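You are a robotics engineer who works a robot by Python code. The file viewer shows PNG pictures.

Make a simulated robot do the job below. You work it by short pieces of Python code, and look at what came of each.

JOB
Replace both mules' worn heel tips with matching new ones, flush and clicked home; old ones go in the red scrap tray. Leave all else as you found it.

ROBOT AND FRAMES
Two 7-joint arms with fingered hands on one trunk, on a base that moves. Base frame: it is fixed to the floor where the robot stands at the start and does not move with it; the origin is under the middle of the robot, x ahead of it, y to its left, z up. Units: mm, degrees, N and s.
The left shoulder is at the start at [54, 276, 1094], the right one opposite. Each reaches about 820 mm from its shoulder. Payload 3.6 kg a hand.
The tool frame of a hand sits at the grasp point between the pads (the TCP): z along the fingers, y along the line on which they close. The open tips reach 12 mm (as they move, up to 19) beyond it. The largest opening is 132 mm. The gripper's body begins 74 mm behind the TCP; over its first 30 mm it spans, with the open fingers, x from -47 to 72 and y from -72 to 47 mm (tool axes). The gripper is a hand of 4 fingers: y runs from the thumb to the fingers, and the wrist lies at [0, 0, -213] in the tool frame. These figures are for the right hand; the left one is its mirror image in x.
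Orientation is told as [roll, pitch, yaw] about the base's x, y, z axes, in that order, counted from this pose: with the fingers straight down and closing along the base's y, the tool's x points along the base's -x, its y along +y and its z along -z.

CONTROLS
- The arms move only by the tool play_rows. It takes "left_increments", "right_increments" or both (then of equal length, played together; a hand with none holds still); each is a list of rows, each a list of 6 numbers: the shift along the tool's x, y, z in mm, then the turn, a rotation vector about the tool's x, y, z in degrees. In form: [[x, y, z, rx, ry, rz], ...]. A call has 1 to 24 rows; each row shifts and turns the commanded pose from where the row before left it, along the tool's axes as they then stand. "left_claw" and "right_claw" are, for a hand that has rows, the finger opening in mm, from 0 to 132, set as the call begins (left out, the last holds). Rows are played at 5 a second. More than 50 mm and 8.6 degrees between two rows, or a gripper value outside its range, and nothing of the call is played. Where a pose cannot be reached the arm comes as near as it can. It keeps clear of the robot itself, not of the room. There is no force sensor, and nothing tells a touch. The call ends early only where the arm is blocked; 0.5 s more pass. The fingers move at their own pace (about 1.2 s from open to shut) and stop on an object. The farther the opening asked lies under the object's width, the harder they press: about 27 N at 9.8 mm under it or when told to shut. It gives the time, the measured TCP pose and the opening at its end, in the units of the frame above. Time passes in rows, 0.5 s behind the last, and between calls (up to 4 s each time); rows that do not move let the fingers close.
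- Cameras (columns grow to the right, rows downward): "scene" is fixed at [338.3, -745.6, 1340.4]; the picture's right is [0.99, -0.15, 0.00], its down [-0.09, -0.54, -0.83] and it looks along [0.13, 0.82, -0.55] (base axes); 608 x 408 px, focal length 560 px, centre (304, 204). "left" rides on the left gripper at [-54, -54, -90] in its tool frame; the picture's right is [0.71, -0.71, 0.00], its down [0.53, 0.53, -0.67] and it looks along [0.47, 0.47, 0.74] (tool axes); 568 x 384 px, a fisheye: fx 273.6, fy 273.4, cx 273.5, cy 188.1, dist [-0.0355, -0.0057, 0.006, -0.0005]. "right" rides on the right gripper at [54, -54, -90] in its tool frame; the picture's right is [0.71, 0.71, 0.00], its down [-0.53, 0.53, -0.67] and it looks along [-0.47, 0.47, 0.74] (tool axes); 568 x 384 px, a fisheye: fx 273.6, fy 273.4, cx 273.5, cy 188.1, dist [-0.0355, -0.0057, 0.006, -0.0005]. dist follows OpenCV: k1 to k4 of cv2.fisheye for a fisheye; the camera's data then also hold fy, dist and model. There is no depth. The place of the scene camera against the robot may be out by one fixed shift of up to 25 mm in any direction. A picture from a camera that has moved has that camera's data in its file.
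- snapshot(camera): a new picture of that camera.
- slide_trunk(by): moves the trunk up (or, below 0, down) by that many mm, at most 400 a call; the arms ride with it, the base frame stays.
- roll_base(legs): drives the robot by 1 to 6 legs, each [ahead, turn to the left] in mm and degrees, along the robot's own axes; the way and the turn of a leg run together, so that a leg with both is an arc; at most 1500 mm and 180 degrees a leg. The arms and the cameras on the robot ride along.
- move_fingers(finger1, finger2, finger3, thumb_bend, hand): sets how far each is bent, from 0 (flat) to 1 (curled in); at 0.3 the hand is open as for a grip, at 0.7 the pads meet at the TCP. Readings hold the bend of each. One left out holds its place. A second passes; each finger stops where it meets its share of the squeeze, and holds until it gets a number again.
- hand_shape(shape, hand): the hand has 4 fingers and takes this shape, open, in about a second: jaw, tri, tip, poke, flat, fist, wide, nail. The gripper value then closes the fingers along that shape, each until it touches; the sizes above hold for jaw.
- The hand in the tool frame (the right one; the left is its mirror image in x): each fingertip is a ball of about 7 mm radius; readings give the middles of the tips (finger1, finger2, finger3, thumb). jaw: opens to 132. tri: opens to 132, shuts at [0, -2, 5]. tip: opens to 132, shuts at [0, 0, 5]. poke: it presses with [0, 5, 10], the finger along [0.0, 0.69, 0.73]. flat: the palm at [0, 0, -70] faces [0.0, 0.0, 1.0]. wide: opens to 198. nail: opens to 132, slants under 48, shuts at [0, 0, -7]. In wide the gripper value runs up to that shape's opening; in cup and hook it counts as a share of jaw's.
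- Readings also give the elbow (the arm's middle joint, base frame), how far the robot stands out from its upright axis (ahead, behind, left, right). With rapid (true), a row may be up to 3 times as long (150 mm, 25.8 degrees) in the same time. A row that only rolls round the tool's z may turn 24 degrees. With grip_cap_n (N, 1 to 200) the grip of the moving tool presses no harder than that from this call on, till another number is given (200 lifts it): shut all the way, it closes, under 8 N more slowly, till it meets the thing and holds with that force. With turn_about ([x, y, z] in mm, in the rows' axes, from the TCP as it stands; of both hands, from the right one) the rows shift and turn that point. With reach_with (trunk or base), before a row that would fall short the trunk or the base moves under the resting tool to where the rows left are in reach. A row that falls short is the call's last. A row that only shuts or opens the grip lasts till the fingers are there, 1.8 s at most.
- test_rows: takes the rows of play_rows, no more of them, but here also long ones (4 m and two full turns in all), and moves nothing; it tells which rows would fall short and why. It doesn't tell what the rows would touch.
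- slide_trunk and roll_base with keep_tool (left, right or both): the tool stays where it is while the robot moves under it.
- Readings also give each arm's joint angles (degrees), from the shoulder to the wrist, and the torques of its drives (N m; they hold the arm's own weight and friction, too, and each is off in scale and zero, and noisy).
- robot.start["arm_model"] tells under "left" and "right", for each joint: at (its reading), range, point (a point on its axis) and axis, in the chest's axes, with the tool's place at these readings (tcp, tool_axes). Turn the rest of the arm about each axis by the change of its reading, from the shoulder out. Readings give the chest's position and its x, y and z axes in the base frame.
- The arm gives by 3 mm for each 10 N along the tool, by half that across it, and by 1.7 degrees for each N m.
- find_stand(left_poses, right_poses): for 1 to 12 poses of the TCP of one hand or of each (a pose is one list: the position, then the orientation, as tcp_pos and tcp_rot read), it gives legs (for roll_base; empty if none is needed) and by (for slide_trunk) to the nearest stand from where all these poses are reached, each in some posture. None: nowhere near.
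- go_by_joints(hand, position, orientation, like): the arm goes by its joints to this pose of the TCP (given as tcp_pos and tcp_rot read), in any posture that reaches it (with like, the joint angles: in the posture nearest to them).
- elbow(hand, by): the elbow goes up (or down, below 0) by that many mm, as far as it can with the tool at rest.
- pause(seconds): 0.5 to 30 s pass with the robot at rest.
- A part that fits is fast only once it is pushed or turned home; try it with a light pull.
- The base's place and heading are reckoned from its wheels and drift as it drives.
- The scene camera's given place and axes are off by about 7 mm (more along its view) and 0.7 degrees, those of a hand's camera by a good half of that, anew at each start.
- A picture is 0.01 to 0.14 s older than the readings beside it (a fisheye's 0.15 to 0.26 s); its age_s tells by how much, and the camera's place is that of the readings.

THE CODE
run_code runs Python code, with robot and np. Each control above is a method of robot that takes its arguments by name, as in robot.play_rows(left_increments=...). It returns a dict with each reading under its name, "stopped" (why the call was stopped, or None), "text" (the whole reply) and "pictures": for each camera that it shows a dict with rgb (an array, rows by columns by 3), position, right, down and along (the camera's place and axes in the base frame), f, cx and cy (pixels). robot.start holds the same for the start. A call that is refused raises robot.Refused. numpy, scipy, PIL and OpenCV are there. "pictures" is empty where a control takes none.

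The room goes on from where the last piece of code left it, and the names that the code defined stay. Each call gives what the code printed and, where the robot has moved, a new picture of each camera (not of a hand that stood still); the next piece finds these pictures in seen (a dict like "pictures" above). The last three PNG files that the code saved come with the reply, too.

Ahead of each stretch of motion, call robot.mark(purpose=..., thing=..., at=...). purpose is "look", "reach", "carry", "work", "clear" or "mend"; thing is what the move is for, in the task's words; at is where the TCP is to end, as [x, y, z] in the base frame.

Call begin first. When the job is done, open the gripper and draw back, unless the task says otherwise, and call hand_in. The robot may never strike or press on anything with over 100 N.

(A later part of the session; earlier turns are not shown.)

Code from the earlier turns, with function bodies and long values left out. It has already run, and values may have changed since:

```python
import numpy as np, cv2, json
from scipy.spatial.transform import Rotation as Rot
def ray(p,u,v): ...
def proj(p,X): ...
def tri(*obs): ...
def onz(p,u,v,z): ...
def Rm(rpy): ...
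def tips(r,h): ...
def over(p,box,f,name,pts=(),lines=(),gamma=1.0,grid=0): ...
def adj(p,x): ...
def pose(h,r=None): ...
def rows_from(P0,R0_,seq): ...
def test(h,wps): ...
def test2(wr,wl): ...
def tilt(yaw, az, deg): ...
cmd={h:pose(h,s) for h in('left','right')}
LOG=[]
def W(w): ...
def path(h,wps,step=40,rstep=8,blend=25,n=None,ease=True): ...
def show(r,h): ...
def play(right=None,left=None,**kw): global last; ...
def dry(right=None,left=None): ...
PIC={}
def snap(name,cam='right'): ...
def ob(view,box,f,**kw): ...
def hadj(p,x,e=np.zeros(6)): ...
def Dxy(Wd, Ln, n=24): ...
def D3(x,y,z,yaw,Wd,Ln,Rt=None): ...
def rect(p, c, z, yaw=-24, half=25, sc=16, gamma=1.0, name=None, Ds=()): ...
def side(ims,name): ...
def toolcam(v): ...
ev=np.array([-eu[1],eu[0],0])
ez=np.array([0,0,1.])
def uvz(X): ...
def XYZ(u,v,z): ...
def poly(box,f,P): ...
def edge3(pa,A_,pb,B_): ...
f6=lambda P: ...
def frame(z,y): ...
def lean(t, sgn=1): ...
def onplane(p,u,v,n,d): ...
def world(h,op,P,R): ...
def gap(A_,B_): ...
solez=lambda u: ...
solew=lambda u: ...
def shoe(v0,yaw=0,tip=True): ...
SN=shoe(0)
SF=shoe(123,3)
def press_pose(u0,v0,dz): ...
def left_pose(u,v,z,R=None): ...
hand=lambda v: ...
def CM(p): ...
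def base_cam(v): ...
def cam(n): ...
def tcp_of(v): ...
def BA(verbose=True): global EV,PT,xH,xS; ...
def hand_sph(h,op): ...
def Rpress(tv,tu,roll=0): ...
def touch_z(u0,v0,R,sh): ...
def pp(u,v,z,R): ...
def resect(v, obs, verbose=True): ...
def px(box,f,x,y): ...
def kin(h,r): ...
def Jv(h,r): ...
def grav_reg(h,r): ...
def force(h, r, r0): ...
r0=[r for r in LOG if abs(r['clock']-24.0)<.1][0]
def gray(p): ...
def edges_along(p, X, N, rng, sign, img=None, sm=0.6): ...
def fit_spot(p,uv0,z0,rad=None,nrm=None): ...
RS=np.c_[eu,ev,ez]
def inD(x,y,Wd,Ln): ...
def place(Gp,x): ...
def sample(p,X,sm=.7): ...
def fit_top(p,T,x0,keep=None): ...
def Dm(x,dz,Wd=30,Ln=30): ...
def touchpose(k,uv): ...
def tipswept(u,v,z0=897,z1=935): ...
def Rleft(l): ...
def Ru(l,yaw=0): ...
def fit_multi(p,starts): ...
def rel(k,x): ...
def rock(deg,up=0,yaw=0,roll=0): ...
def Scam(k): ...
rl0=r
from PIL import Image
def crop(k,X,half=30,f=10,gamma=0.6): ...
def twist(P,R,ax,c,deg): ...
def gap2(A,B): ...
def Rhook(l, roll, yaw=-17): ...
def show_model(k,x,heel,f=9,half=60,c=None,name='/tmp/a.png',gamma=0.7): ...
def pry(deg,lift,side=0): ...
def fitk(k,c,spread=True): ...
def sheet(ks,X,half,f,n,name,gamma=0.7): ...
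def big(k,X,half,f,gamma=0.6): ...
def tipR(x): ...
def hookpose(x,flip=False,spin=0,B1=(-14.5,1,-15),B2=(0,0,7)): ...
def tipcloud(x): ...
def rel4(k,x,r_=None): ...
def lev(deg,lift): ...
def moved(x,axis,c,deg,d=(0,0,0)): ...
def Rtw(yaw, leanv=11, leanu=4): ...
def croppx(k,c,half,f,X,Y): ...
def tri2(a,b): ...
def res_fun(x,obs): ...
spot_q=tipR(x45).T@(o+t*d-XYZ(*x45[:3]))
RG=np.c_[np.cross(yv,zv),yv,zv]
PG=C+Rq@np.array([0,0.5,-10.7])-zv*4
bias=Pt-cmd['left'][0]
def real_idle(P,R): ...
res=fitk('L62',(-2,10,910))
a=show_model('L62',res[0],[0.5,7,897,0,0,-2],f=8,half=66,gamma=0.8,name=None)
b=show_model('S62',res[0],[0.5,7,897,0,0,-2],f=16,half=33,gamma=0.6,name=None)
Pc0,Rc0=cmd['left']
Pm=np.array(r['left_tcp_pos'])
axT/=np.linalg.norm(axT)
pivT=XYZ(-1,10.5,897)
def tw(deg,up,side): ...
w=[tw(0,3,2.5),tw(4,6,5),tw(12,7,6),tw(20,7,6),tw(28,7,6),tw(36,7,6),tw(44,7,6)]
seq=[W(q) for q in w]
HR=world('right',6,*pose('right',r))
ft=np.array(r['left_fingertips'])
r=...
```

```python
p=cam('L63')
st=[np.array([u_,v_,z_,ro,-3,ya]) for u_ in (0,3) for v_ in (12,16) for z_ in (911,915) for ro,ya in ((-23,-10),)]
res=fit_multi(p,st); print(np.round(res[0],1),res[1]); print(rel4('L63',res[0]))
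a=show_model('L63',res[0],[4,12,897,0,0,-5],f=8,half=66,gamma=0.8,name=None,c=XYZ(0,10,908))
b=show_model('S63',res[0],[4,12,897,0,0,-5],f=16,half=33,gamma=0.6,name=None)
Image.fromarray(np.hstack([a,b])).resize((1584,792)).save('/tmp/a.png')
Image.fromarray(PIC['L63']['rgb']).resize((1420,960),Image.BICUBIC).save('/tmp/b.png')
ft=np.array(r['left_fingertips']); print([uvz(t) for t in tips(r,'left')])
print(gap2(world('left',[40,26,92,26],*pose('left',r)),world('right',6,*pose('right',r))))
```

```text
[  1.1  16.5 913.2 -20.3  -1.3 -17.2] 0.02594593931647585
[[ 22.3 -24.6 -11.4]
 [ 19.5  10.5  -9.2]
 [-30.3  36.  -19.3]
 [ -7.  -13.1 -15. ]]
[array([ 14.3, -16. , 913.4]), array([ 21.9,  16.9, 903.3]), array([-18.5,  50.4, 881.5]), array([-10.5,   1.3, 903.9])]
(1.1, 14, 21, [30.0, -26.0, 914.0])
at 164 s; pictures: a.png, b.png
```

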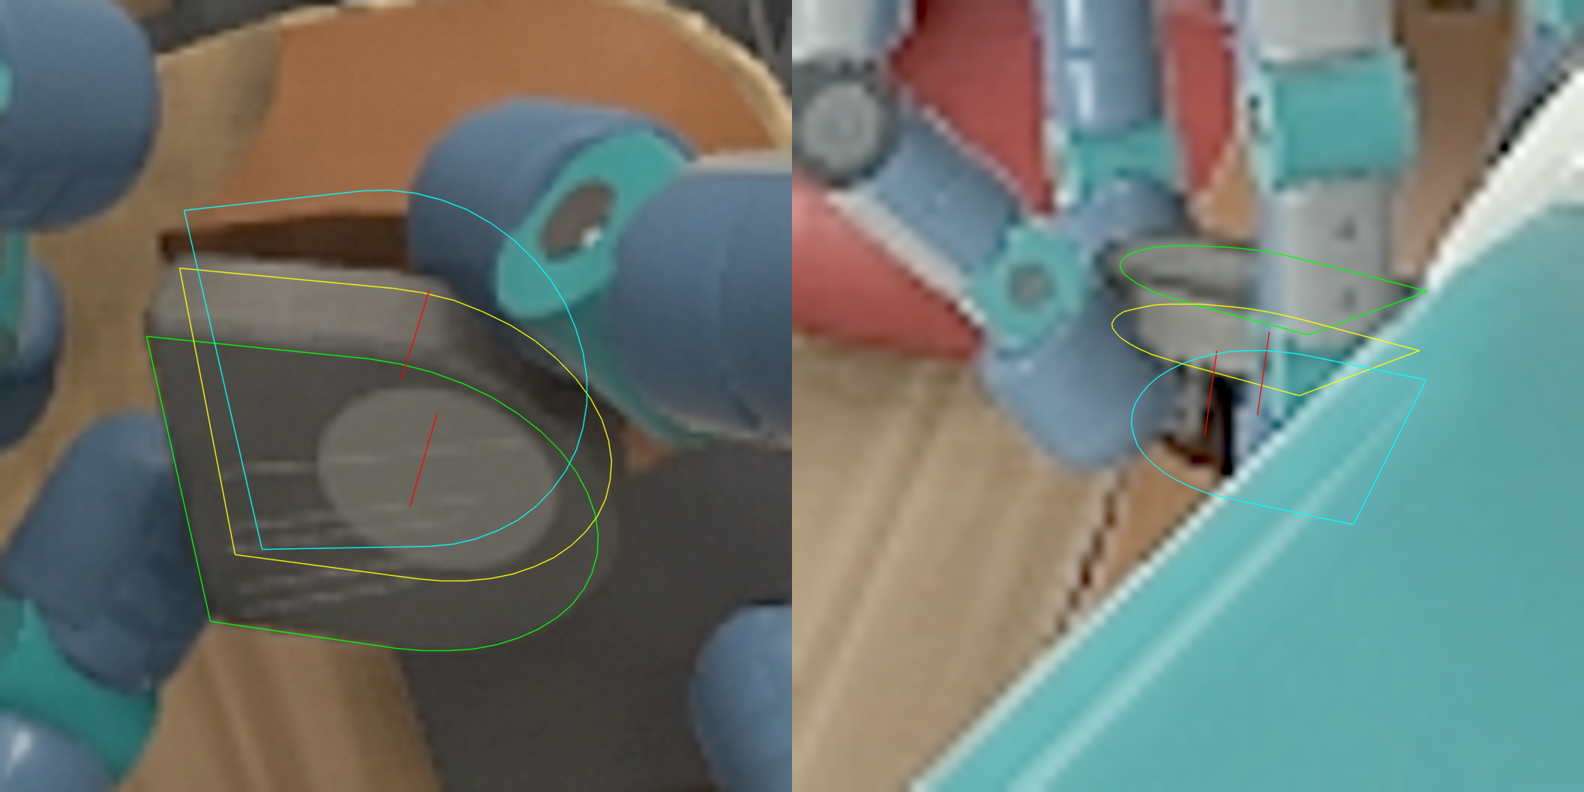

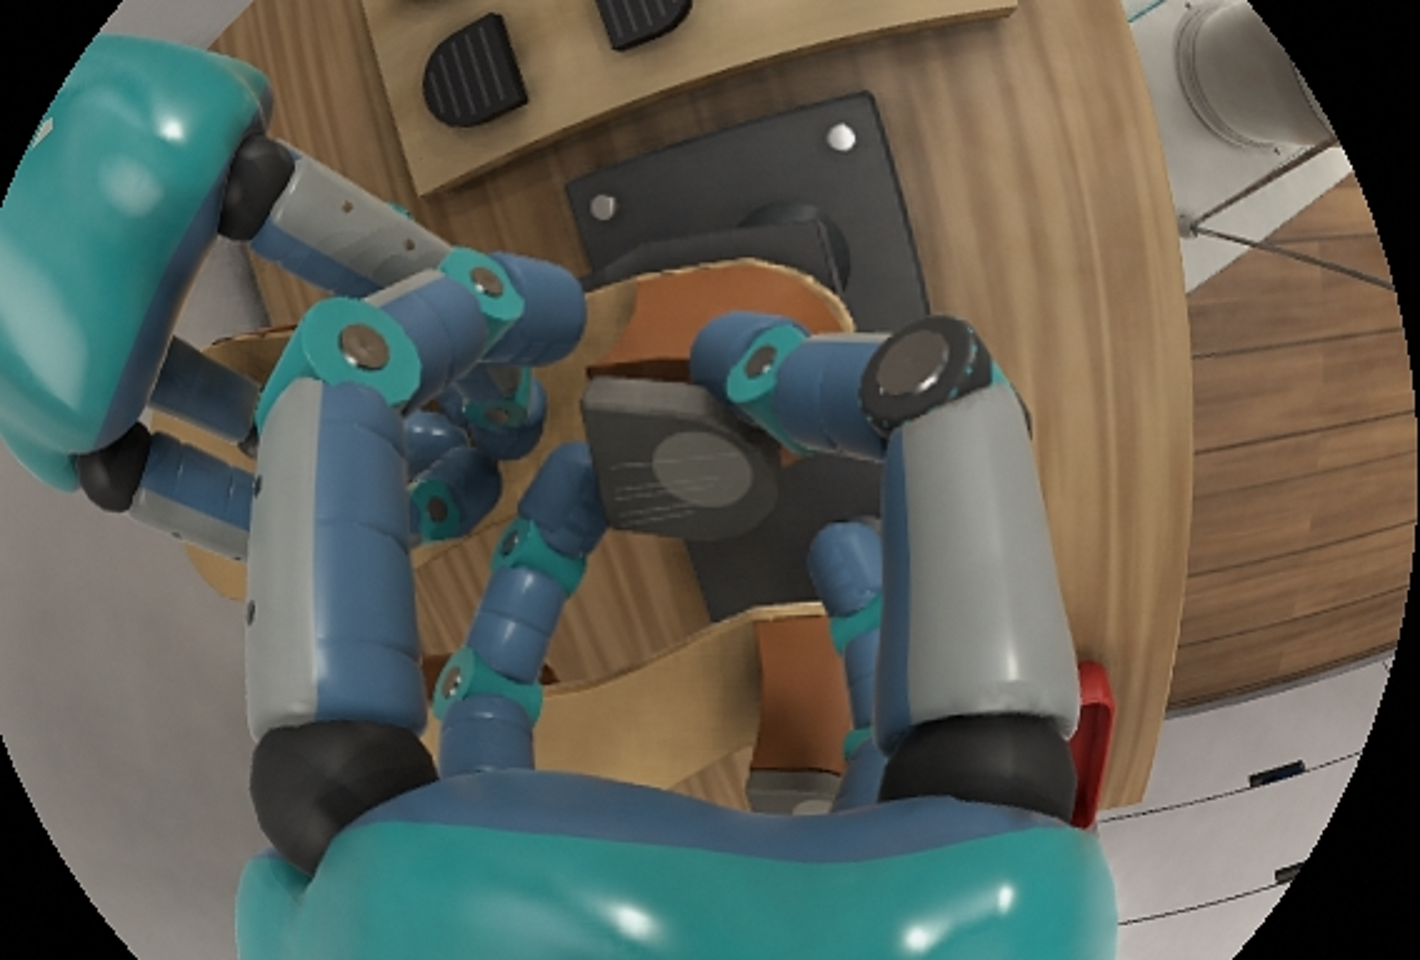

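```python
w=[tw(37,5,3),tw(29,4,1),tw(21,3,-2),tw(13,2,-5),tw(5,2,-7),tw(-2,2,-9)]
seq=[W(q) for q in w]
robot.mark(purpose='mend',thing='near mule (back over its last)',at=[float(v) for v in w[-1][:3]])
print(dry(left=seq))
r=play(left=seq)
print('L',force('left',r,rl0),'R',force('right',r,r0),uvz(r['left_tcp_pos']),uvz(r['right_tcp_pos']))
snap('L64','left'); snap('S64','scene')
res=fitk('L64',(0,9,911)); print(np.round(res[0],1),res[1]); print(rel4('L64',res[0]))
a=show_model('L64',res[0],[2,5,897,0,0,-2],f=8,half=66,gamma=0.8,name=None)
b=show_model('S64',res[0],[2,5,897,0,0,-2],f=16,half=33,gamma=0.6,name=None)
Image.fromarray(np.hstack([a,b])).resize((1584,792)).save('/tmp/a.png')
Image.fromarray(np.hstack([crop('L25',XYZ(-3,-6,901),24,16,0.7),crop('L52',XYZ(2,2,902),24,16,0.7)])).save('/tmp/b.png')
```

```text
True
t 165.8 stopped None
left pos [487.7, -129.5, 900.5] rot [9.3, -21.1, -134.1] open 14.1 cmd [ 491.5 -127.6  906.2]
  tips [[-27.4, -0.4, 4.9], [-0.3, 5.7, -2.3], [53.8, 0.5, 4.7], [-0.5, -3.0, -3.1]] bend [0.57, 0.73, 0.41, 0.66]
  q [100.7, 8.7, -79.9, 50.5, -63.9, 71.6, -164.6] tq [16.54, 8.96, 6.95, -2.93, 0.26, -0.02, -0.36] elbow [351.6, 185.0, 1110.0]
L [-0.9  5.3 11.5] R [ 19.   -6.5 -21.2] [ -5.   -2.5 900.5] [ 60.3   3.7 888.5]
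[  714.3  -113.8   176.6 -2011.3 -1004.1   137.1] 0.12935070929702322
[[-250.7 -912.3  415.1]
 [-228.6 -901.1  429.4]
 [-207.1 -864.2  463.8]
 [-234.1 -903.1  435.9]]
at 166 s; pictures: scene, left, a.png, b.png
```

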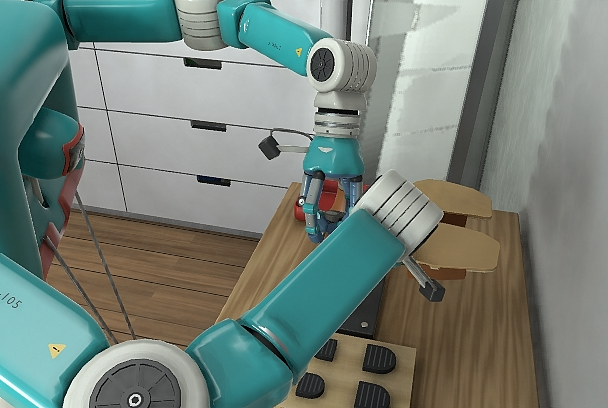

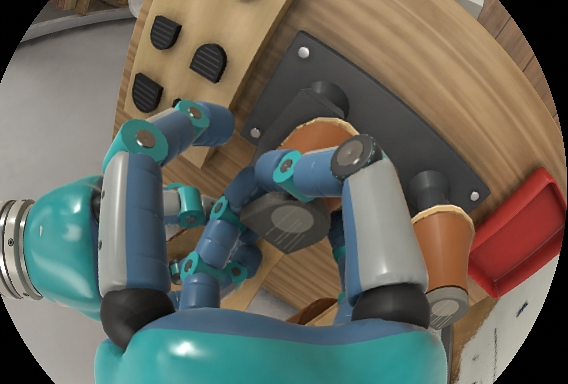

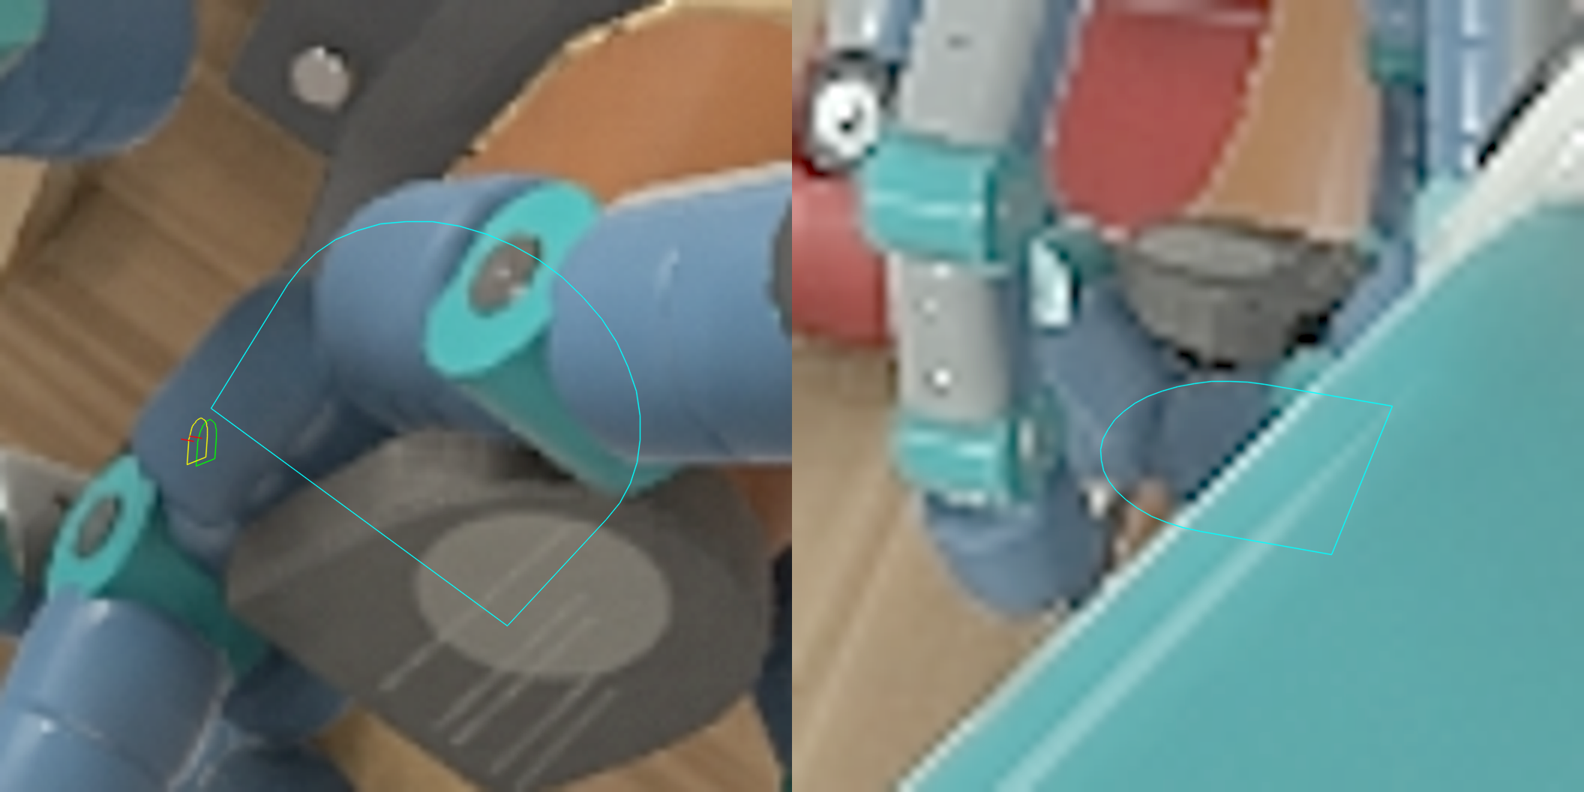

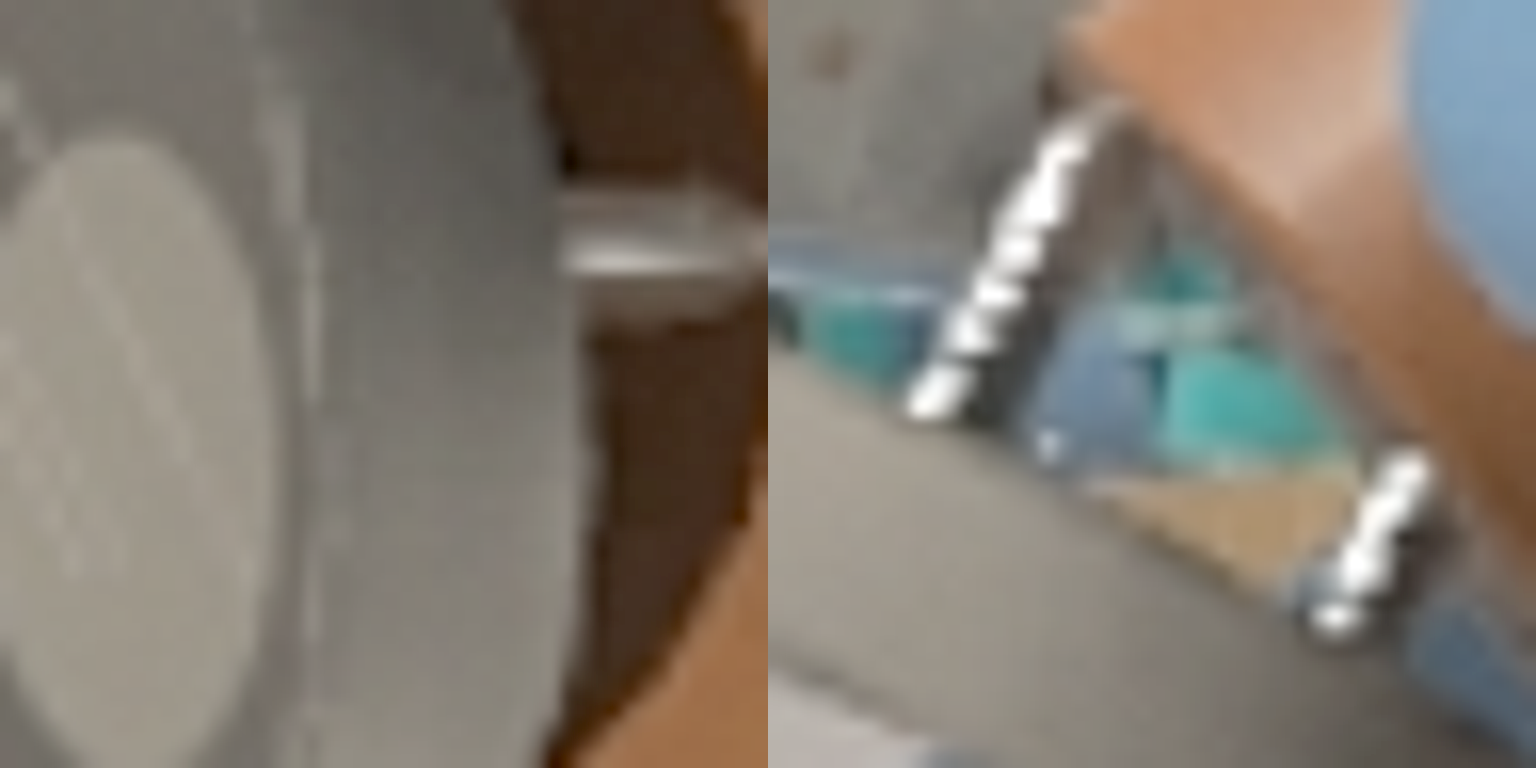

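```python
p=cam('L64')
c=XYZ(-2,2,905)
# start from the wear spot's ray
uv=croppx('L64',c,66,6,542,594); d=np.ravel(ray(p,*uv))[-3:]; o=np.array(p['position'])
st=[]
for z_ in (912,916,920):
    X=o+d*(z_-o[2])/d[2]; q=uvz(X); print(q)
    for ro in (-22,-30):
        for ya in (-15,-28):
            x0=np.array([0,0,0,ro,-3,ya],float); off=RS.T@tipR(x0)@spot_q
            st.append(np.r_[q-off,ro,-3,ya])
res=fit_multi(p,st); print(np.round(res[0],1),res[1]); print(rel4('L64',res[0]))
a=show_model('L64',res[0],None,f=8,half=66,gamma=0.8,name=None,c=XYZ(0,12,912))
b=show_model('S64',res[0],None,f=16,half=33,gamma=0.6,name=None)
Image.fromarray(np.hstack([a,b])).resize((1584,792)).save('/tmp/a.png')
snap('v64','right')
Image.fromarray(np.vstack([PIC['v64']['rgb'],PIC['L64']['rgb']])).resize((1022,1382),Image.BICUBIC).save('/tmp/b.png')
```

```text
[ -0.8  17.6 912. ]
[ -4.4  17.  916. ]
[ -8.   16.4 920. ]
[  2.7  19.6 913.4 -18.6  -1.3 -23.7] 0.026872286352062593
[[  2.8 -44.7 -23.7]
 [  6.  -16.9 -17.5]
 [ -2.8  36.2 -27.8]
 [ -2.7 -17.8 -17.5]]
at 166 s; pictures: a.png, b.png
```

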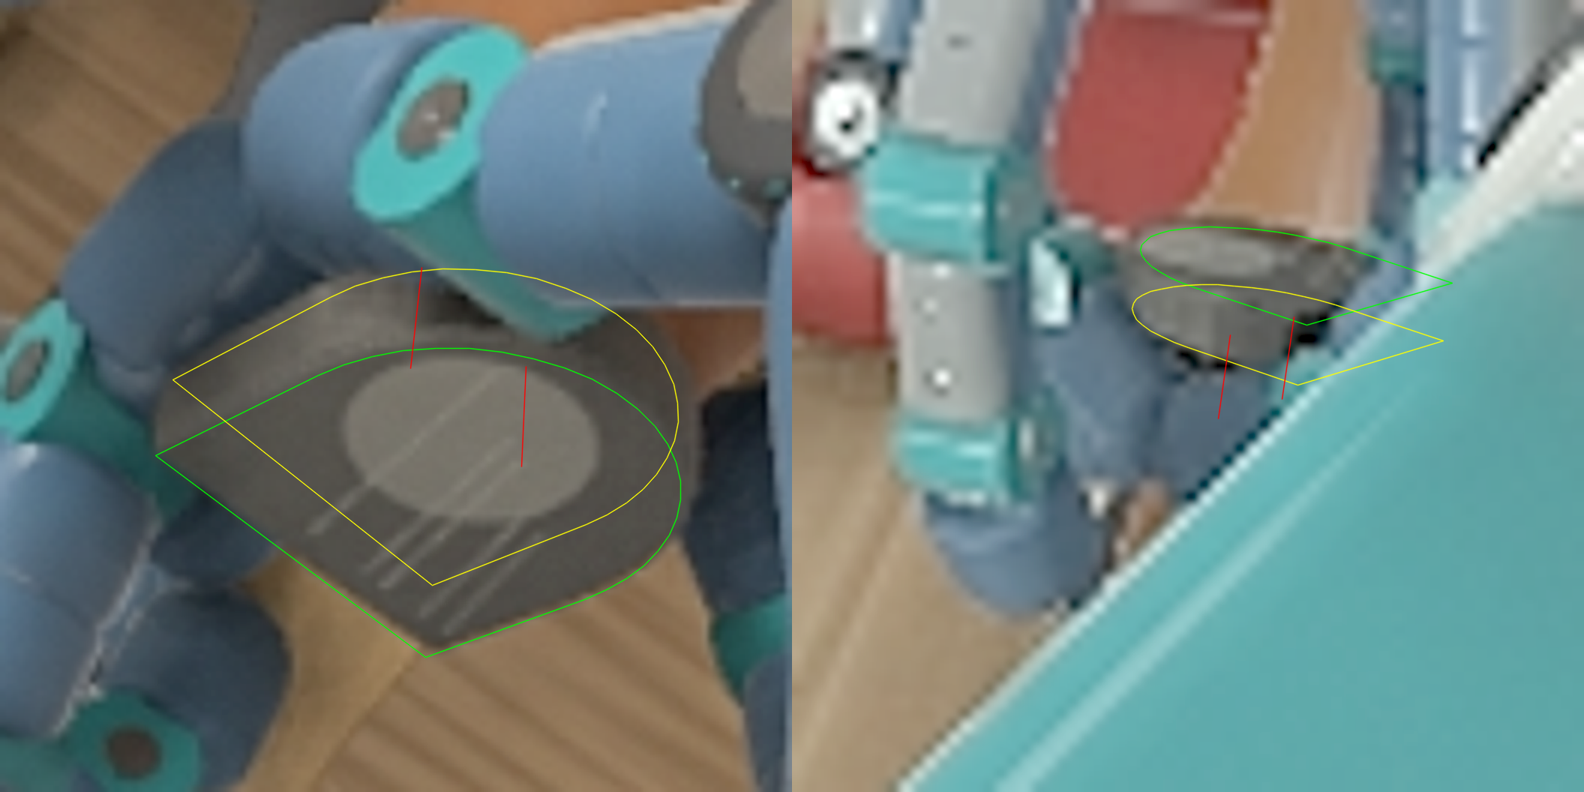

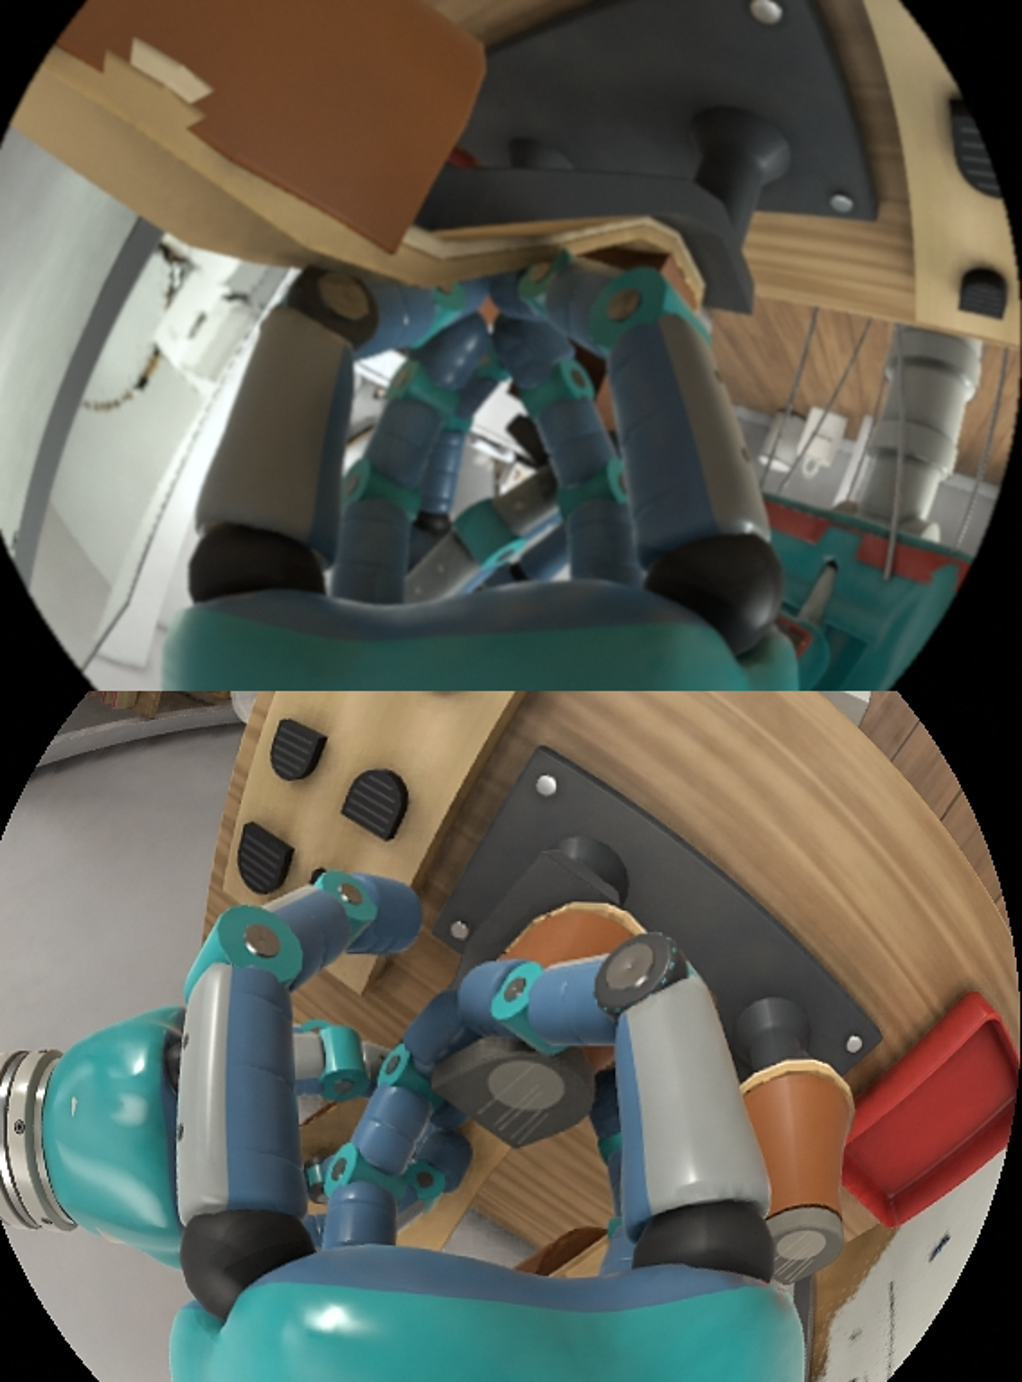

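```python
print([uvz(t) for t in tips(r,'left')])
PL,RL=pose('left',r); PR,RR=pose('right',r); Pc,Rc=cmd['left']; Pcr,Rcr=cmd['right']
print(uvz(PL),uvz(Pc),uvz(PR),uvz(Pcr))
wl=[[*XYZ(-6,-4,899.5),Rc],[*XYZ(-9,-9,899.5),Rc],[*XYZ(-12,-15,900),Rc]]
wr=[[*XYZ(64,2,887),Rcr],[*XYZ(68,0,899),Rcr],[*XYZ(72,0,909),Rcr]]
sl=[W(q) for q in wl]; sr=[W(q) for q in wr]
for a_,b_ in zip(sl,sr):
    H=world('left',[40,0,94,0],a_[0],a_[1]); HR=world('right',6,b_[0]+ez*1.5,b_[1])
    print(gap2(H,HR),uvz(a_[0]+a_[1]@np.array([53.8,0.5,4.7])))
print(gap2(world('left',[40,0,94,0],PL,RL),world('right',6,PR,RR)))
# the roll-back pinch: thumb on the near face, finger2 on the far face, hand leaning back
def Rv(leanb,roll,yaw):
    Q=Rot.from_euler('z',yaw,degrees=True).as_matrix()@Rot.from_euler('x',-roll,degrees=True).as_matrix()@Rot.from_euler('y',-leanb,degrees=True).as_matrix()
    return RS@Q@np.array([[-1,0,0],[0,1,0],[0,0,-1.]])
for lb in (45,55,65):
    for roll in (14,-14):
        R=Rv(lb,roll,-15); w=W(pp(-4,6,907,R))
        H=world('left',[178,46,178,46],*w)
        mid=[*XYZ(-35,0,935),Rot.from_rotvec(Rot.from_matrix(R@Rc.T).as_rotvec()*0.5).as_matrix()@Rc]
        print(lb,roll,np.round(RS.T@R[:,2],2),gap2(H,world('right',6,XYZ(63,1,890),RR))[0],gap2(H,SN)[0],dry(left=path('left',[mid,[*w[0],R]],step=40,rstep=8.5)))
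```

```text
[array([-14.1, -28.3, 905.8]), array([  0.2,  -3.4, 903.6]), array([ 12.8,  42.7, 876.9]), array([ -8.1,  -0.8, 903.1])]
[ -5.   -2.5 900.5] [ -2.3   0.9 906.2] [ 60.3   3.7 888.5] [ 70.   -2.5 872. ]
(9.9, 23, 21, [34.0, -26.0, 914.0]) [ 12.3  40.8 875.6]
(7.3, 21, 21, [38.0, -28.0, 926.0]) [  9.3  35.8 875.6]
(3.8, 19, 21, [42.0, -28.0, 936.0]) [  6.3  29.8 876.1]
(7.8, 23, 21, [30.0, -25.0, 914.0])
45 14 [ 0.64 -0.35 -0.69] 14.6 8.5 True
45 -14 [ 0.73 -0.02 -0.69] 2.5 3.6 True
55 14 [ 0.76 -0.35 -0.56] 23.1 8.5 True
55 -14 [ 0.83 -0.08 -0.56] 13.1 3.6 True
65 14 [ 0.85 -0.33 -0.41] 23.1 8.5 True
65 -14 [ 0.9  -0.14 -0.41] 26.9 3.6 True
at 166 s; pictures: scene
```

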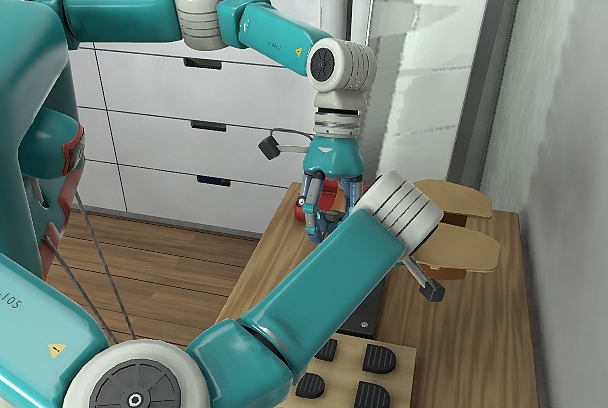

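```python
wl=[[*XYZ(-5,-2,900),Rc],[*XYZ(-7,-5,899.5),Rc],[*XYZ(-10,-10,899.5),Rc],[*XYZ(-13,-14,900),Rc],[*XYZ(-14,-16,900),Rc]]
wr=[[*XYZ(66,1,882),Rcr],[*XYZ(67,2,895),Rcr],[*XYZ(72,2,906),Rcr],[*XYZ(76,2,913),Rcr],[*XYZ(77,2,915),Rcr]]
sl=[W(q) for q in wl]; sr=[W(q) for q in wr]
robot.mark(purpose='mend',thing='near mule (back over its last)',at=[float(v) for v in wl[-1][:3]])
r=play(right=sr,left=sl)
print('L',force('left',r,rl0),'R',force('right',r,r0),uvz(r['left_tcp_pos']),uvz(r['right_tcp_pos']))
r2=robot.move_fingers(finger2=0.54,thumb_bend=0.53,finger3=0.34,finger1=0.55,hand='left'); LOG.append(r2); last=r2; r=r2
print(r['left_fingertips'],force('left',r,rl0))
snap('L65','left'); snap('S65','scene')
Image.fromarray(np.hstack([crop('L65',XYZ(-2,6,908),66,6,0.7),crop('S65',XYZ(0,6,905),33,12)])).save('/tmp/a.png')
```

```text
t 167.4 stopped None
right pos [564.2, -157.5, 917.1] rot [6.0, -45.6, 69.2] open 6.4 cmd [ 564.5 -158.8  915. ]
  tips [[13.2, 0.3, 5.8], [0.3, 10.0, 5.6], [-10.8, -0.2, 5.6], [0.6, -10.0, 4.7]] bend [0.66, 0.68, 0.68, 0.68]
  q [62.1, 52.1, -42.7, 85.9, -76.6, 66.6, 54.9] tq [9.71, 7.93, 5.11, 0.86, 0.28, -0.41, -0.04] elbow [295.2, -465.4, 1012.8]
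left pos [476.5, -140.0, 899.3] rot [9.8, -21.1, -134.5] open 14.1 cmd [ 474.  -138.2  900. ]
  tips [[-27.4, -0.4, 4.9], [0.4, 3.9, -3.8], [52.8, -0.3, 7.8], [0.0, -3.5, -4.4]] bend [0.57, 0.74, 0.42, 0.66]
  q [101.1, 9.1, -80.1, 54.7, -64.8, 69.6, -161.2] tq [12.4, 4.98, 4.28, -1.7, 0.12, -0.34, -0.08] elbow [356.9, 188.5, 1111.8]
L [1.1 0.5 0.2] R [ 0.  -1.3  0.7] [-11.  -16.6 899.3] [ 76.2   3.1 917.1]
[[-32.5, -0.5, 5.0], [0.1, 27.1, 1.0], [64.6, 0.0, 6.0], [0.5, -35.3, 4.3]] [ 5.3 -0.8  2.5]
at 169 s; pictures: scene, right, left, a.png
```

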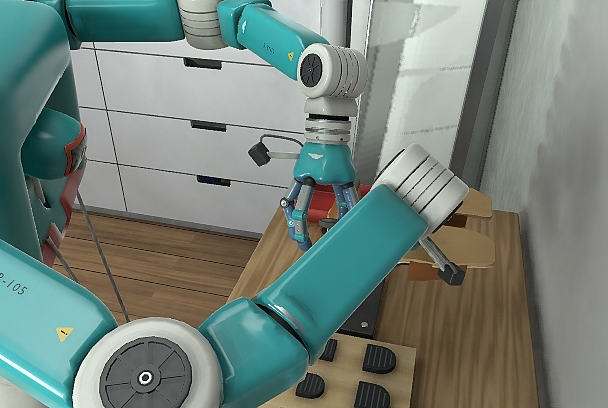

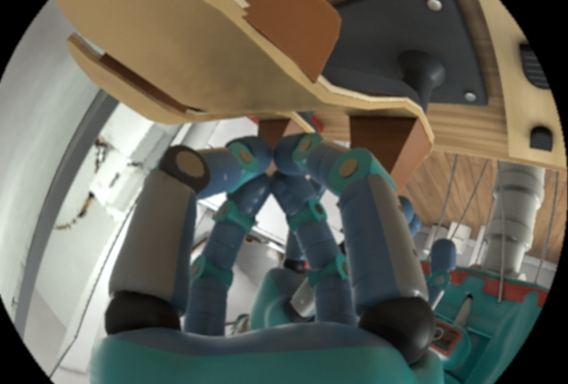

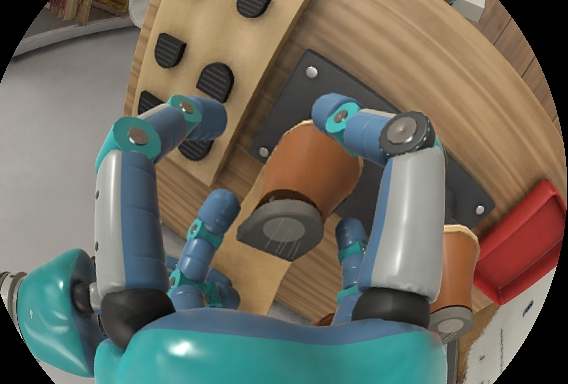

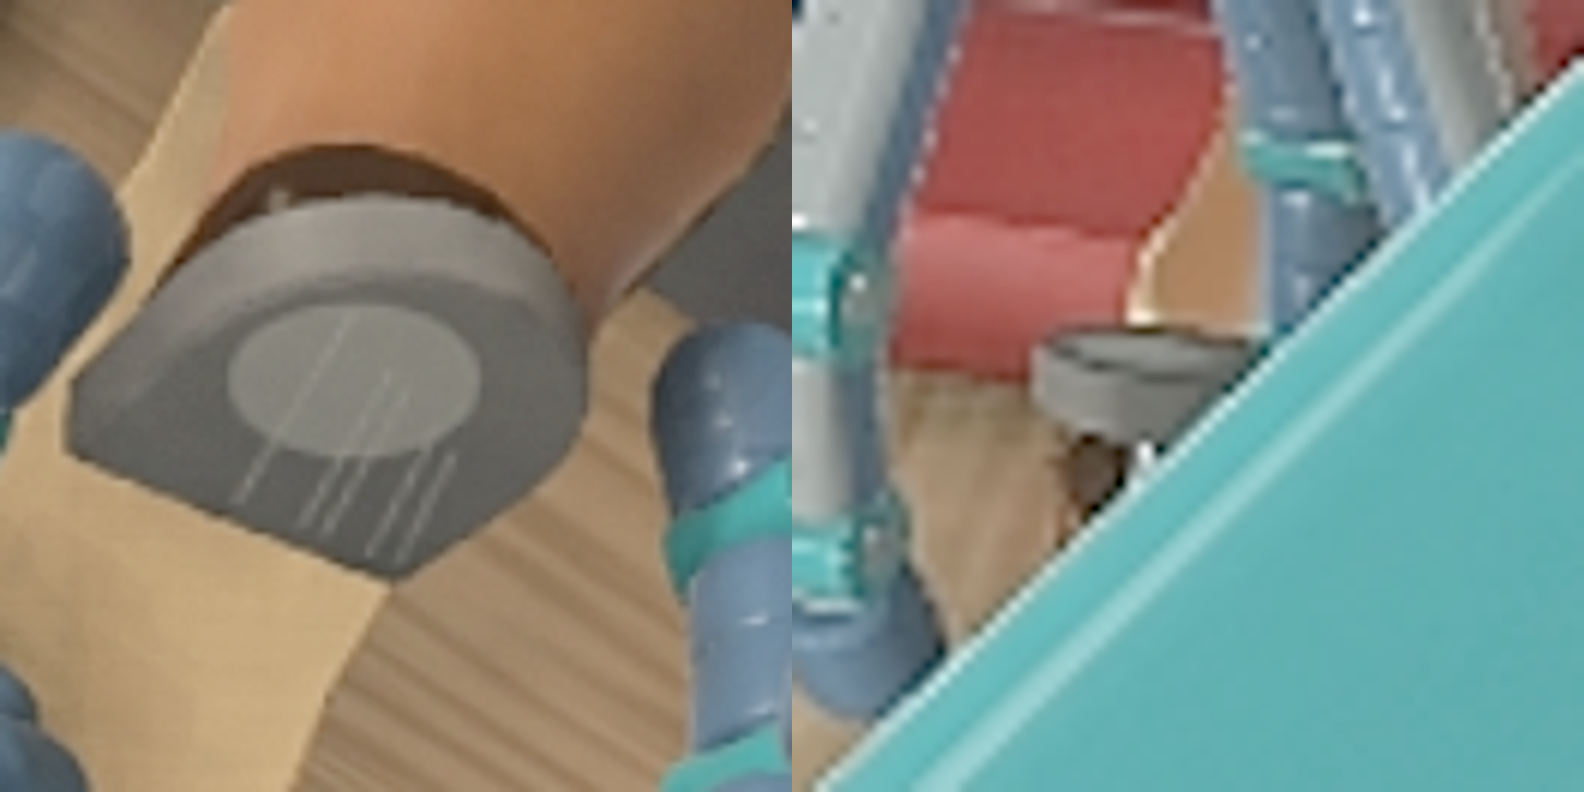

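```python
snap('L66','left'); snap('S66','scene')
res=fitk('L66',(-6,4,910)); print(np.round(res[0],1),res[1]); x=res[0]
a=show_model('L66',x,[-2,2,897,0,0,-1],f=8,half=66,gamma=0.8,name=None,c=XYZ(-2,4,905))
b=show_model('S66',x,[-2,2,897,0,0,-1],f=16,half=33,gamma=0.6,name=None)
Image.fromarray(np.hstack([a,b])).resize((1584,792)).save('/tmp/a.png')
print(gap2(world('left',[51,40,115,56],*pose('left',r)),world('right',6,*pose('right',r))))
```

```text
[ -2.9   2.3 910.3 -24.4  -2.7 -10.6] 0.024489354610068216
(-2.9, 19, 21, [49.0, -27.0, 944.0])
at 173 s; pictures: a.png
```

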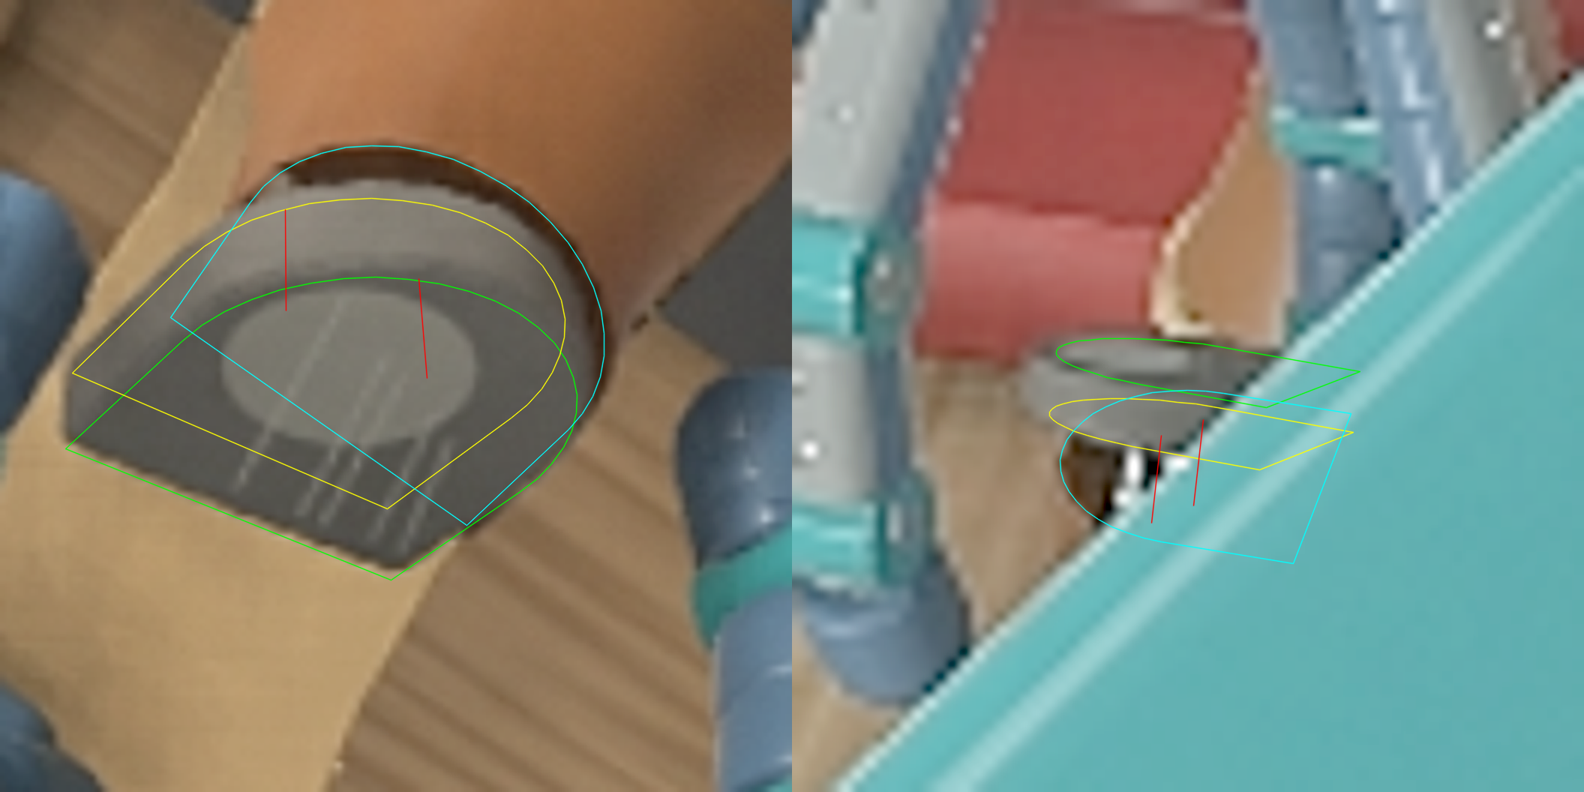

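```python
x=np.array([-3.5,3,910.3,-23,-3,-12.])
Pc,Rc=cmd['left']; Pcr,Rcr=cmd['right']
RV=Rv(60,14,-12)
def slerp(Ra,Rb,t): return Rot.from_rotvec(Rot.from_matrix(Rb@Ra.T).as_rotvec()*t).as_matrix()@Ra
PVpre=XYZ(-3,3,907)-RV[:,2]*42+ez*8
wl=[[*XYZ(-18,-16,925),Rc],[*XYZ(-26,-8,945),slerp(Rc,RV,0.2)],[*XYZ(-40,8,946),slerp(Rc,RV,0.62)]]
sl=path('left',wl,step=16,rstep=8.4,blend=8); n=len(sl)
wr=[[*XYZ(77,2,915),Rcr],[*XYZ(67,2,904),Rcr],[*XYZ(64,2,894),Rcr],[*XYZ(70,0,872),Rcr]]
sr=[W(wr[0])]*3+path('right',wr[1:],blend=3,n=n-3)
SN0=shoe(1.5,0,False)
for a_,b_ in zip(sl,sr):
    Pr=b_[0].copy()
    if Pr[2]<890: Pr=XYZ(63,2,890)
    H=world('left',[51,40,115,56],a_[0],a_[1]); HR=world('right',6,Pr,b_[1]); H2=world('left',[178,46,178,46],a_[0],a_[1])
    print(uvz(a_[0]),uvz(b_[0]),gap2(H,HR)[0],gap2(H,tipcloud(x))[0],gap2(H,SN0)[0],gap2(H,SF)[0],'| open',gap2(H2,HR)[0],gap2(H2,SF)[0],gap2(H2,SN0)[0])
print(dry(right=sr,left=sl))
```

```text
[-15.2 -16.  907.3] [ 77.   2. 915.] -0.8 1.5 9.3 50.9 | open -1.6 29.0 10.3
[-17.6 -15.8 921.5] [ 77.   2. 915.] 5.3 5.9 14.6 55.4 | open 4.2 30.8 21.1
[-20.4 -13.6 930.9] [ 77.   2. 915.] 14.5 8.1 18.3 54.6 | open 13.3 27.9 28.7
[-23.4 -10.6 938.4] [ 74.7   2.  912.5] 21.0 14.0 23.1 54.0 | open 18.7 26.5 35.6
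[-26.2  -7.7 944.3] [ 70.1   2.  907.4] 23.4 20.8 28.5 55.7 | open 21.2 30.0 41.8
[-28.8  -4.8 945.2] [ 66.4   2.  901.7] 27.7 23.3 32.7 57.3 | open 26.3 36.9 43.7
[-31.3  -2.  945.4] [ 64.5   2.  895.2] 34.7 24.9 37.1 60.9 | open 33.8 45.4 43.5
[-33.8   0.9 945.6] [ 65.5   1.5 888.5] 41.8 27.0 41.2 66.2 | open 41.3 55.4 42.1
[-36.3   3.7 945.7] [ 67.3   0.9 881.9] 47.9 28.9 41.2 72.5 | open 47.8 65.6 41.5
[-38.8   6.6 945.9] [ 69.1   0.3 875.3] 53.6 30.5 41.6 77.2 | open 51.9 74.5 41.8
[-40.   8. 946.] [ 70.  -0. 872.] 55.0 31.1 42.1 75.1 | open 53.6 74.6 42.3
True
at 177 s; pictures: scene
```

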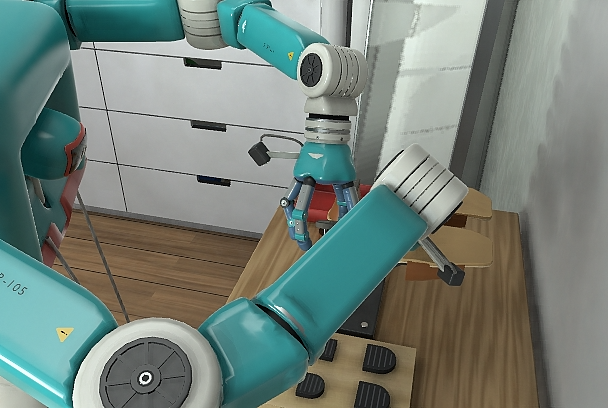

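```python
wl[0]=[*XYZ(-18,-19,925),Rc]
sl=path('left',wl,blend=8,n=n)
robot.mark(purpose='mend',thing='worn heel tip of the near mule (side pinch to roll it upright)',at=[float(v) for v in PVpre])
r=play(right=sr,left=sl)
print('L',force('left',r,rl0),'R',force('right',r,r0),uvz(r['right_tcp_pos']))
seq=path('left',[[*PVpre,RV]],step=10,rstep=7); print(len(seq),[gap2(world('left',[178,46,178,46],s[0],s[1]),SN0)[0] for s in seq],dry(left=seq))
r=play(left=seq,left_claw=46)
snap('L67','left'); snap('S67','scene')
res=fitk('L67',(-2,3,910)); print(np.round(res[0],1),res[1])
a=show_model('L67',res[0],[1,2,897,0,0,0],f=8,half=66,gamma=0.8,name=None,c=XYZ(-2,4,905))
b=show_model('S67',res[0],[1,2,897,0,0,0],f=16,half=33,gamma=0.6,name=None)
Image.fromarray(np.hstack([a,b])).resize((1584,792)).save('/tmp/a.png')
```

```text
t 180.4 stopped None
right pos [553.6, -153.7, 888.7] rot [4.8, -46.0, 70.1] open 5.2 cmd [ 557.2 -157.8  872. ]
  tips [[4.9, 0.3, 2.9], [0.3, 11.1, 5.8], [-10.8, -0.2, 5.6], [-0.1, -8.2, 5.1]] bend [0.72, 0.68, 0.68, 0.69]
  q [58.7, 52.0, -43.5, 88.3, -78.4, 63.0, 54.0] tq [2.32, 9.06, -1.49, -4.3, -4.26, 0.62, -0.07] elbow [286.9, -471.3, 995.1]
left pos [455.6, -106.0, 946.5] rot [4.0, -50.8, -73.3] open 32.1 cmd [ 460.  -105.7  946. ]
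  tips [[-32.5, -0.5, 5.0], [0.4, 33.4, 5.1], [66.4, -0.2, 5.1], [0.5, -35.3, 4.3]] bend [0.55, 0.54, 0.34, 0.53]
  q [106.6, 35.1, -94.2, 104.6, -113.1, 24.8, -47.7] tq [12.1, 3.39, 5.81, -2.4, -0.1, -0.33, -0.04] elbow [356.3, 314.5, 1175.1]
L [ 1.7 -0.7  0.5] R [ 13.    1.3 -20.4] [ 65.    2.2 888.7]
7 [41.6, 40.3, 39.4, 38.7, 38.3, 38.1, 38.1] True
t 182.5 stopped None
left pos [463.3, -100.8, 936.5] rot [-26.2, -57.7, -13.2] open 47.3 cmd [465.3 -99.8 935.4]
  tips [[-96.0, -0.1, -8.8], [1.1, 29.2, 4.7], [92.4, -0.2, -6.0], [-0.3, -30.4, 4.6]] bend [0.06, 0.56, 0.08, 0.56]
  q [84.3, 28.2, -76.2, 114.3, -155.5, 61.9, 1.6] tq [10.52, 1.97, 6.39, 0.59, -0.75, -0.22, 0.0] elbow [363.9, 317.1, 1053.0]
[ -1.7   1.9 911.1 -22.7  -3.2 -13.4] 0.020176890145029772
at 183 s; pictures: scene, right, left, a.png
```

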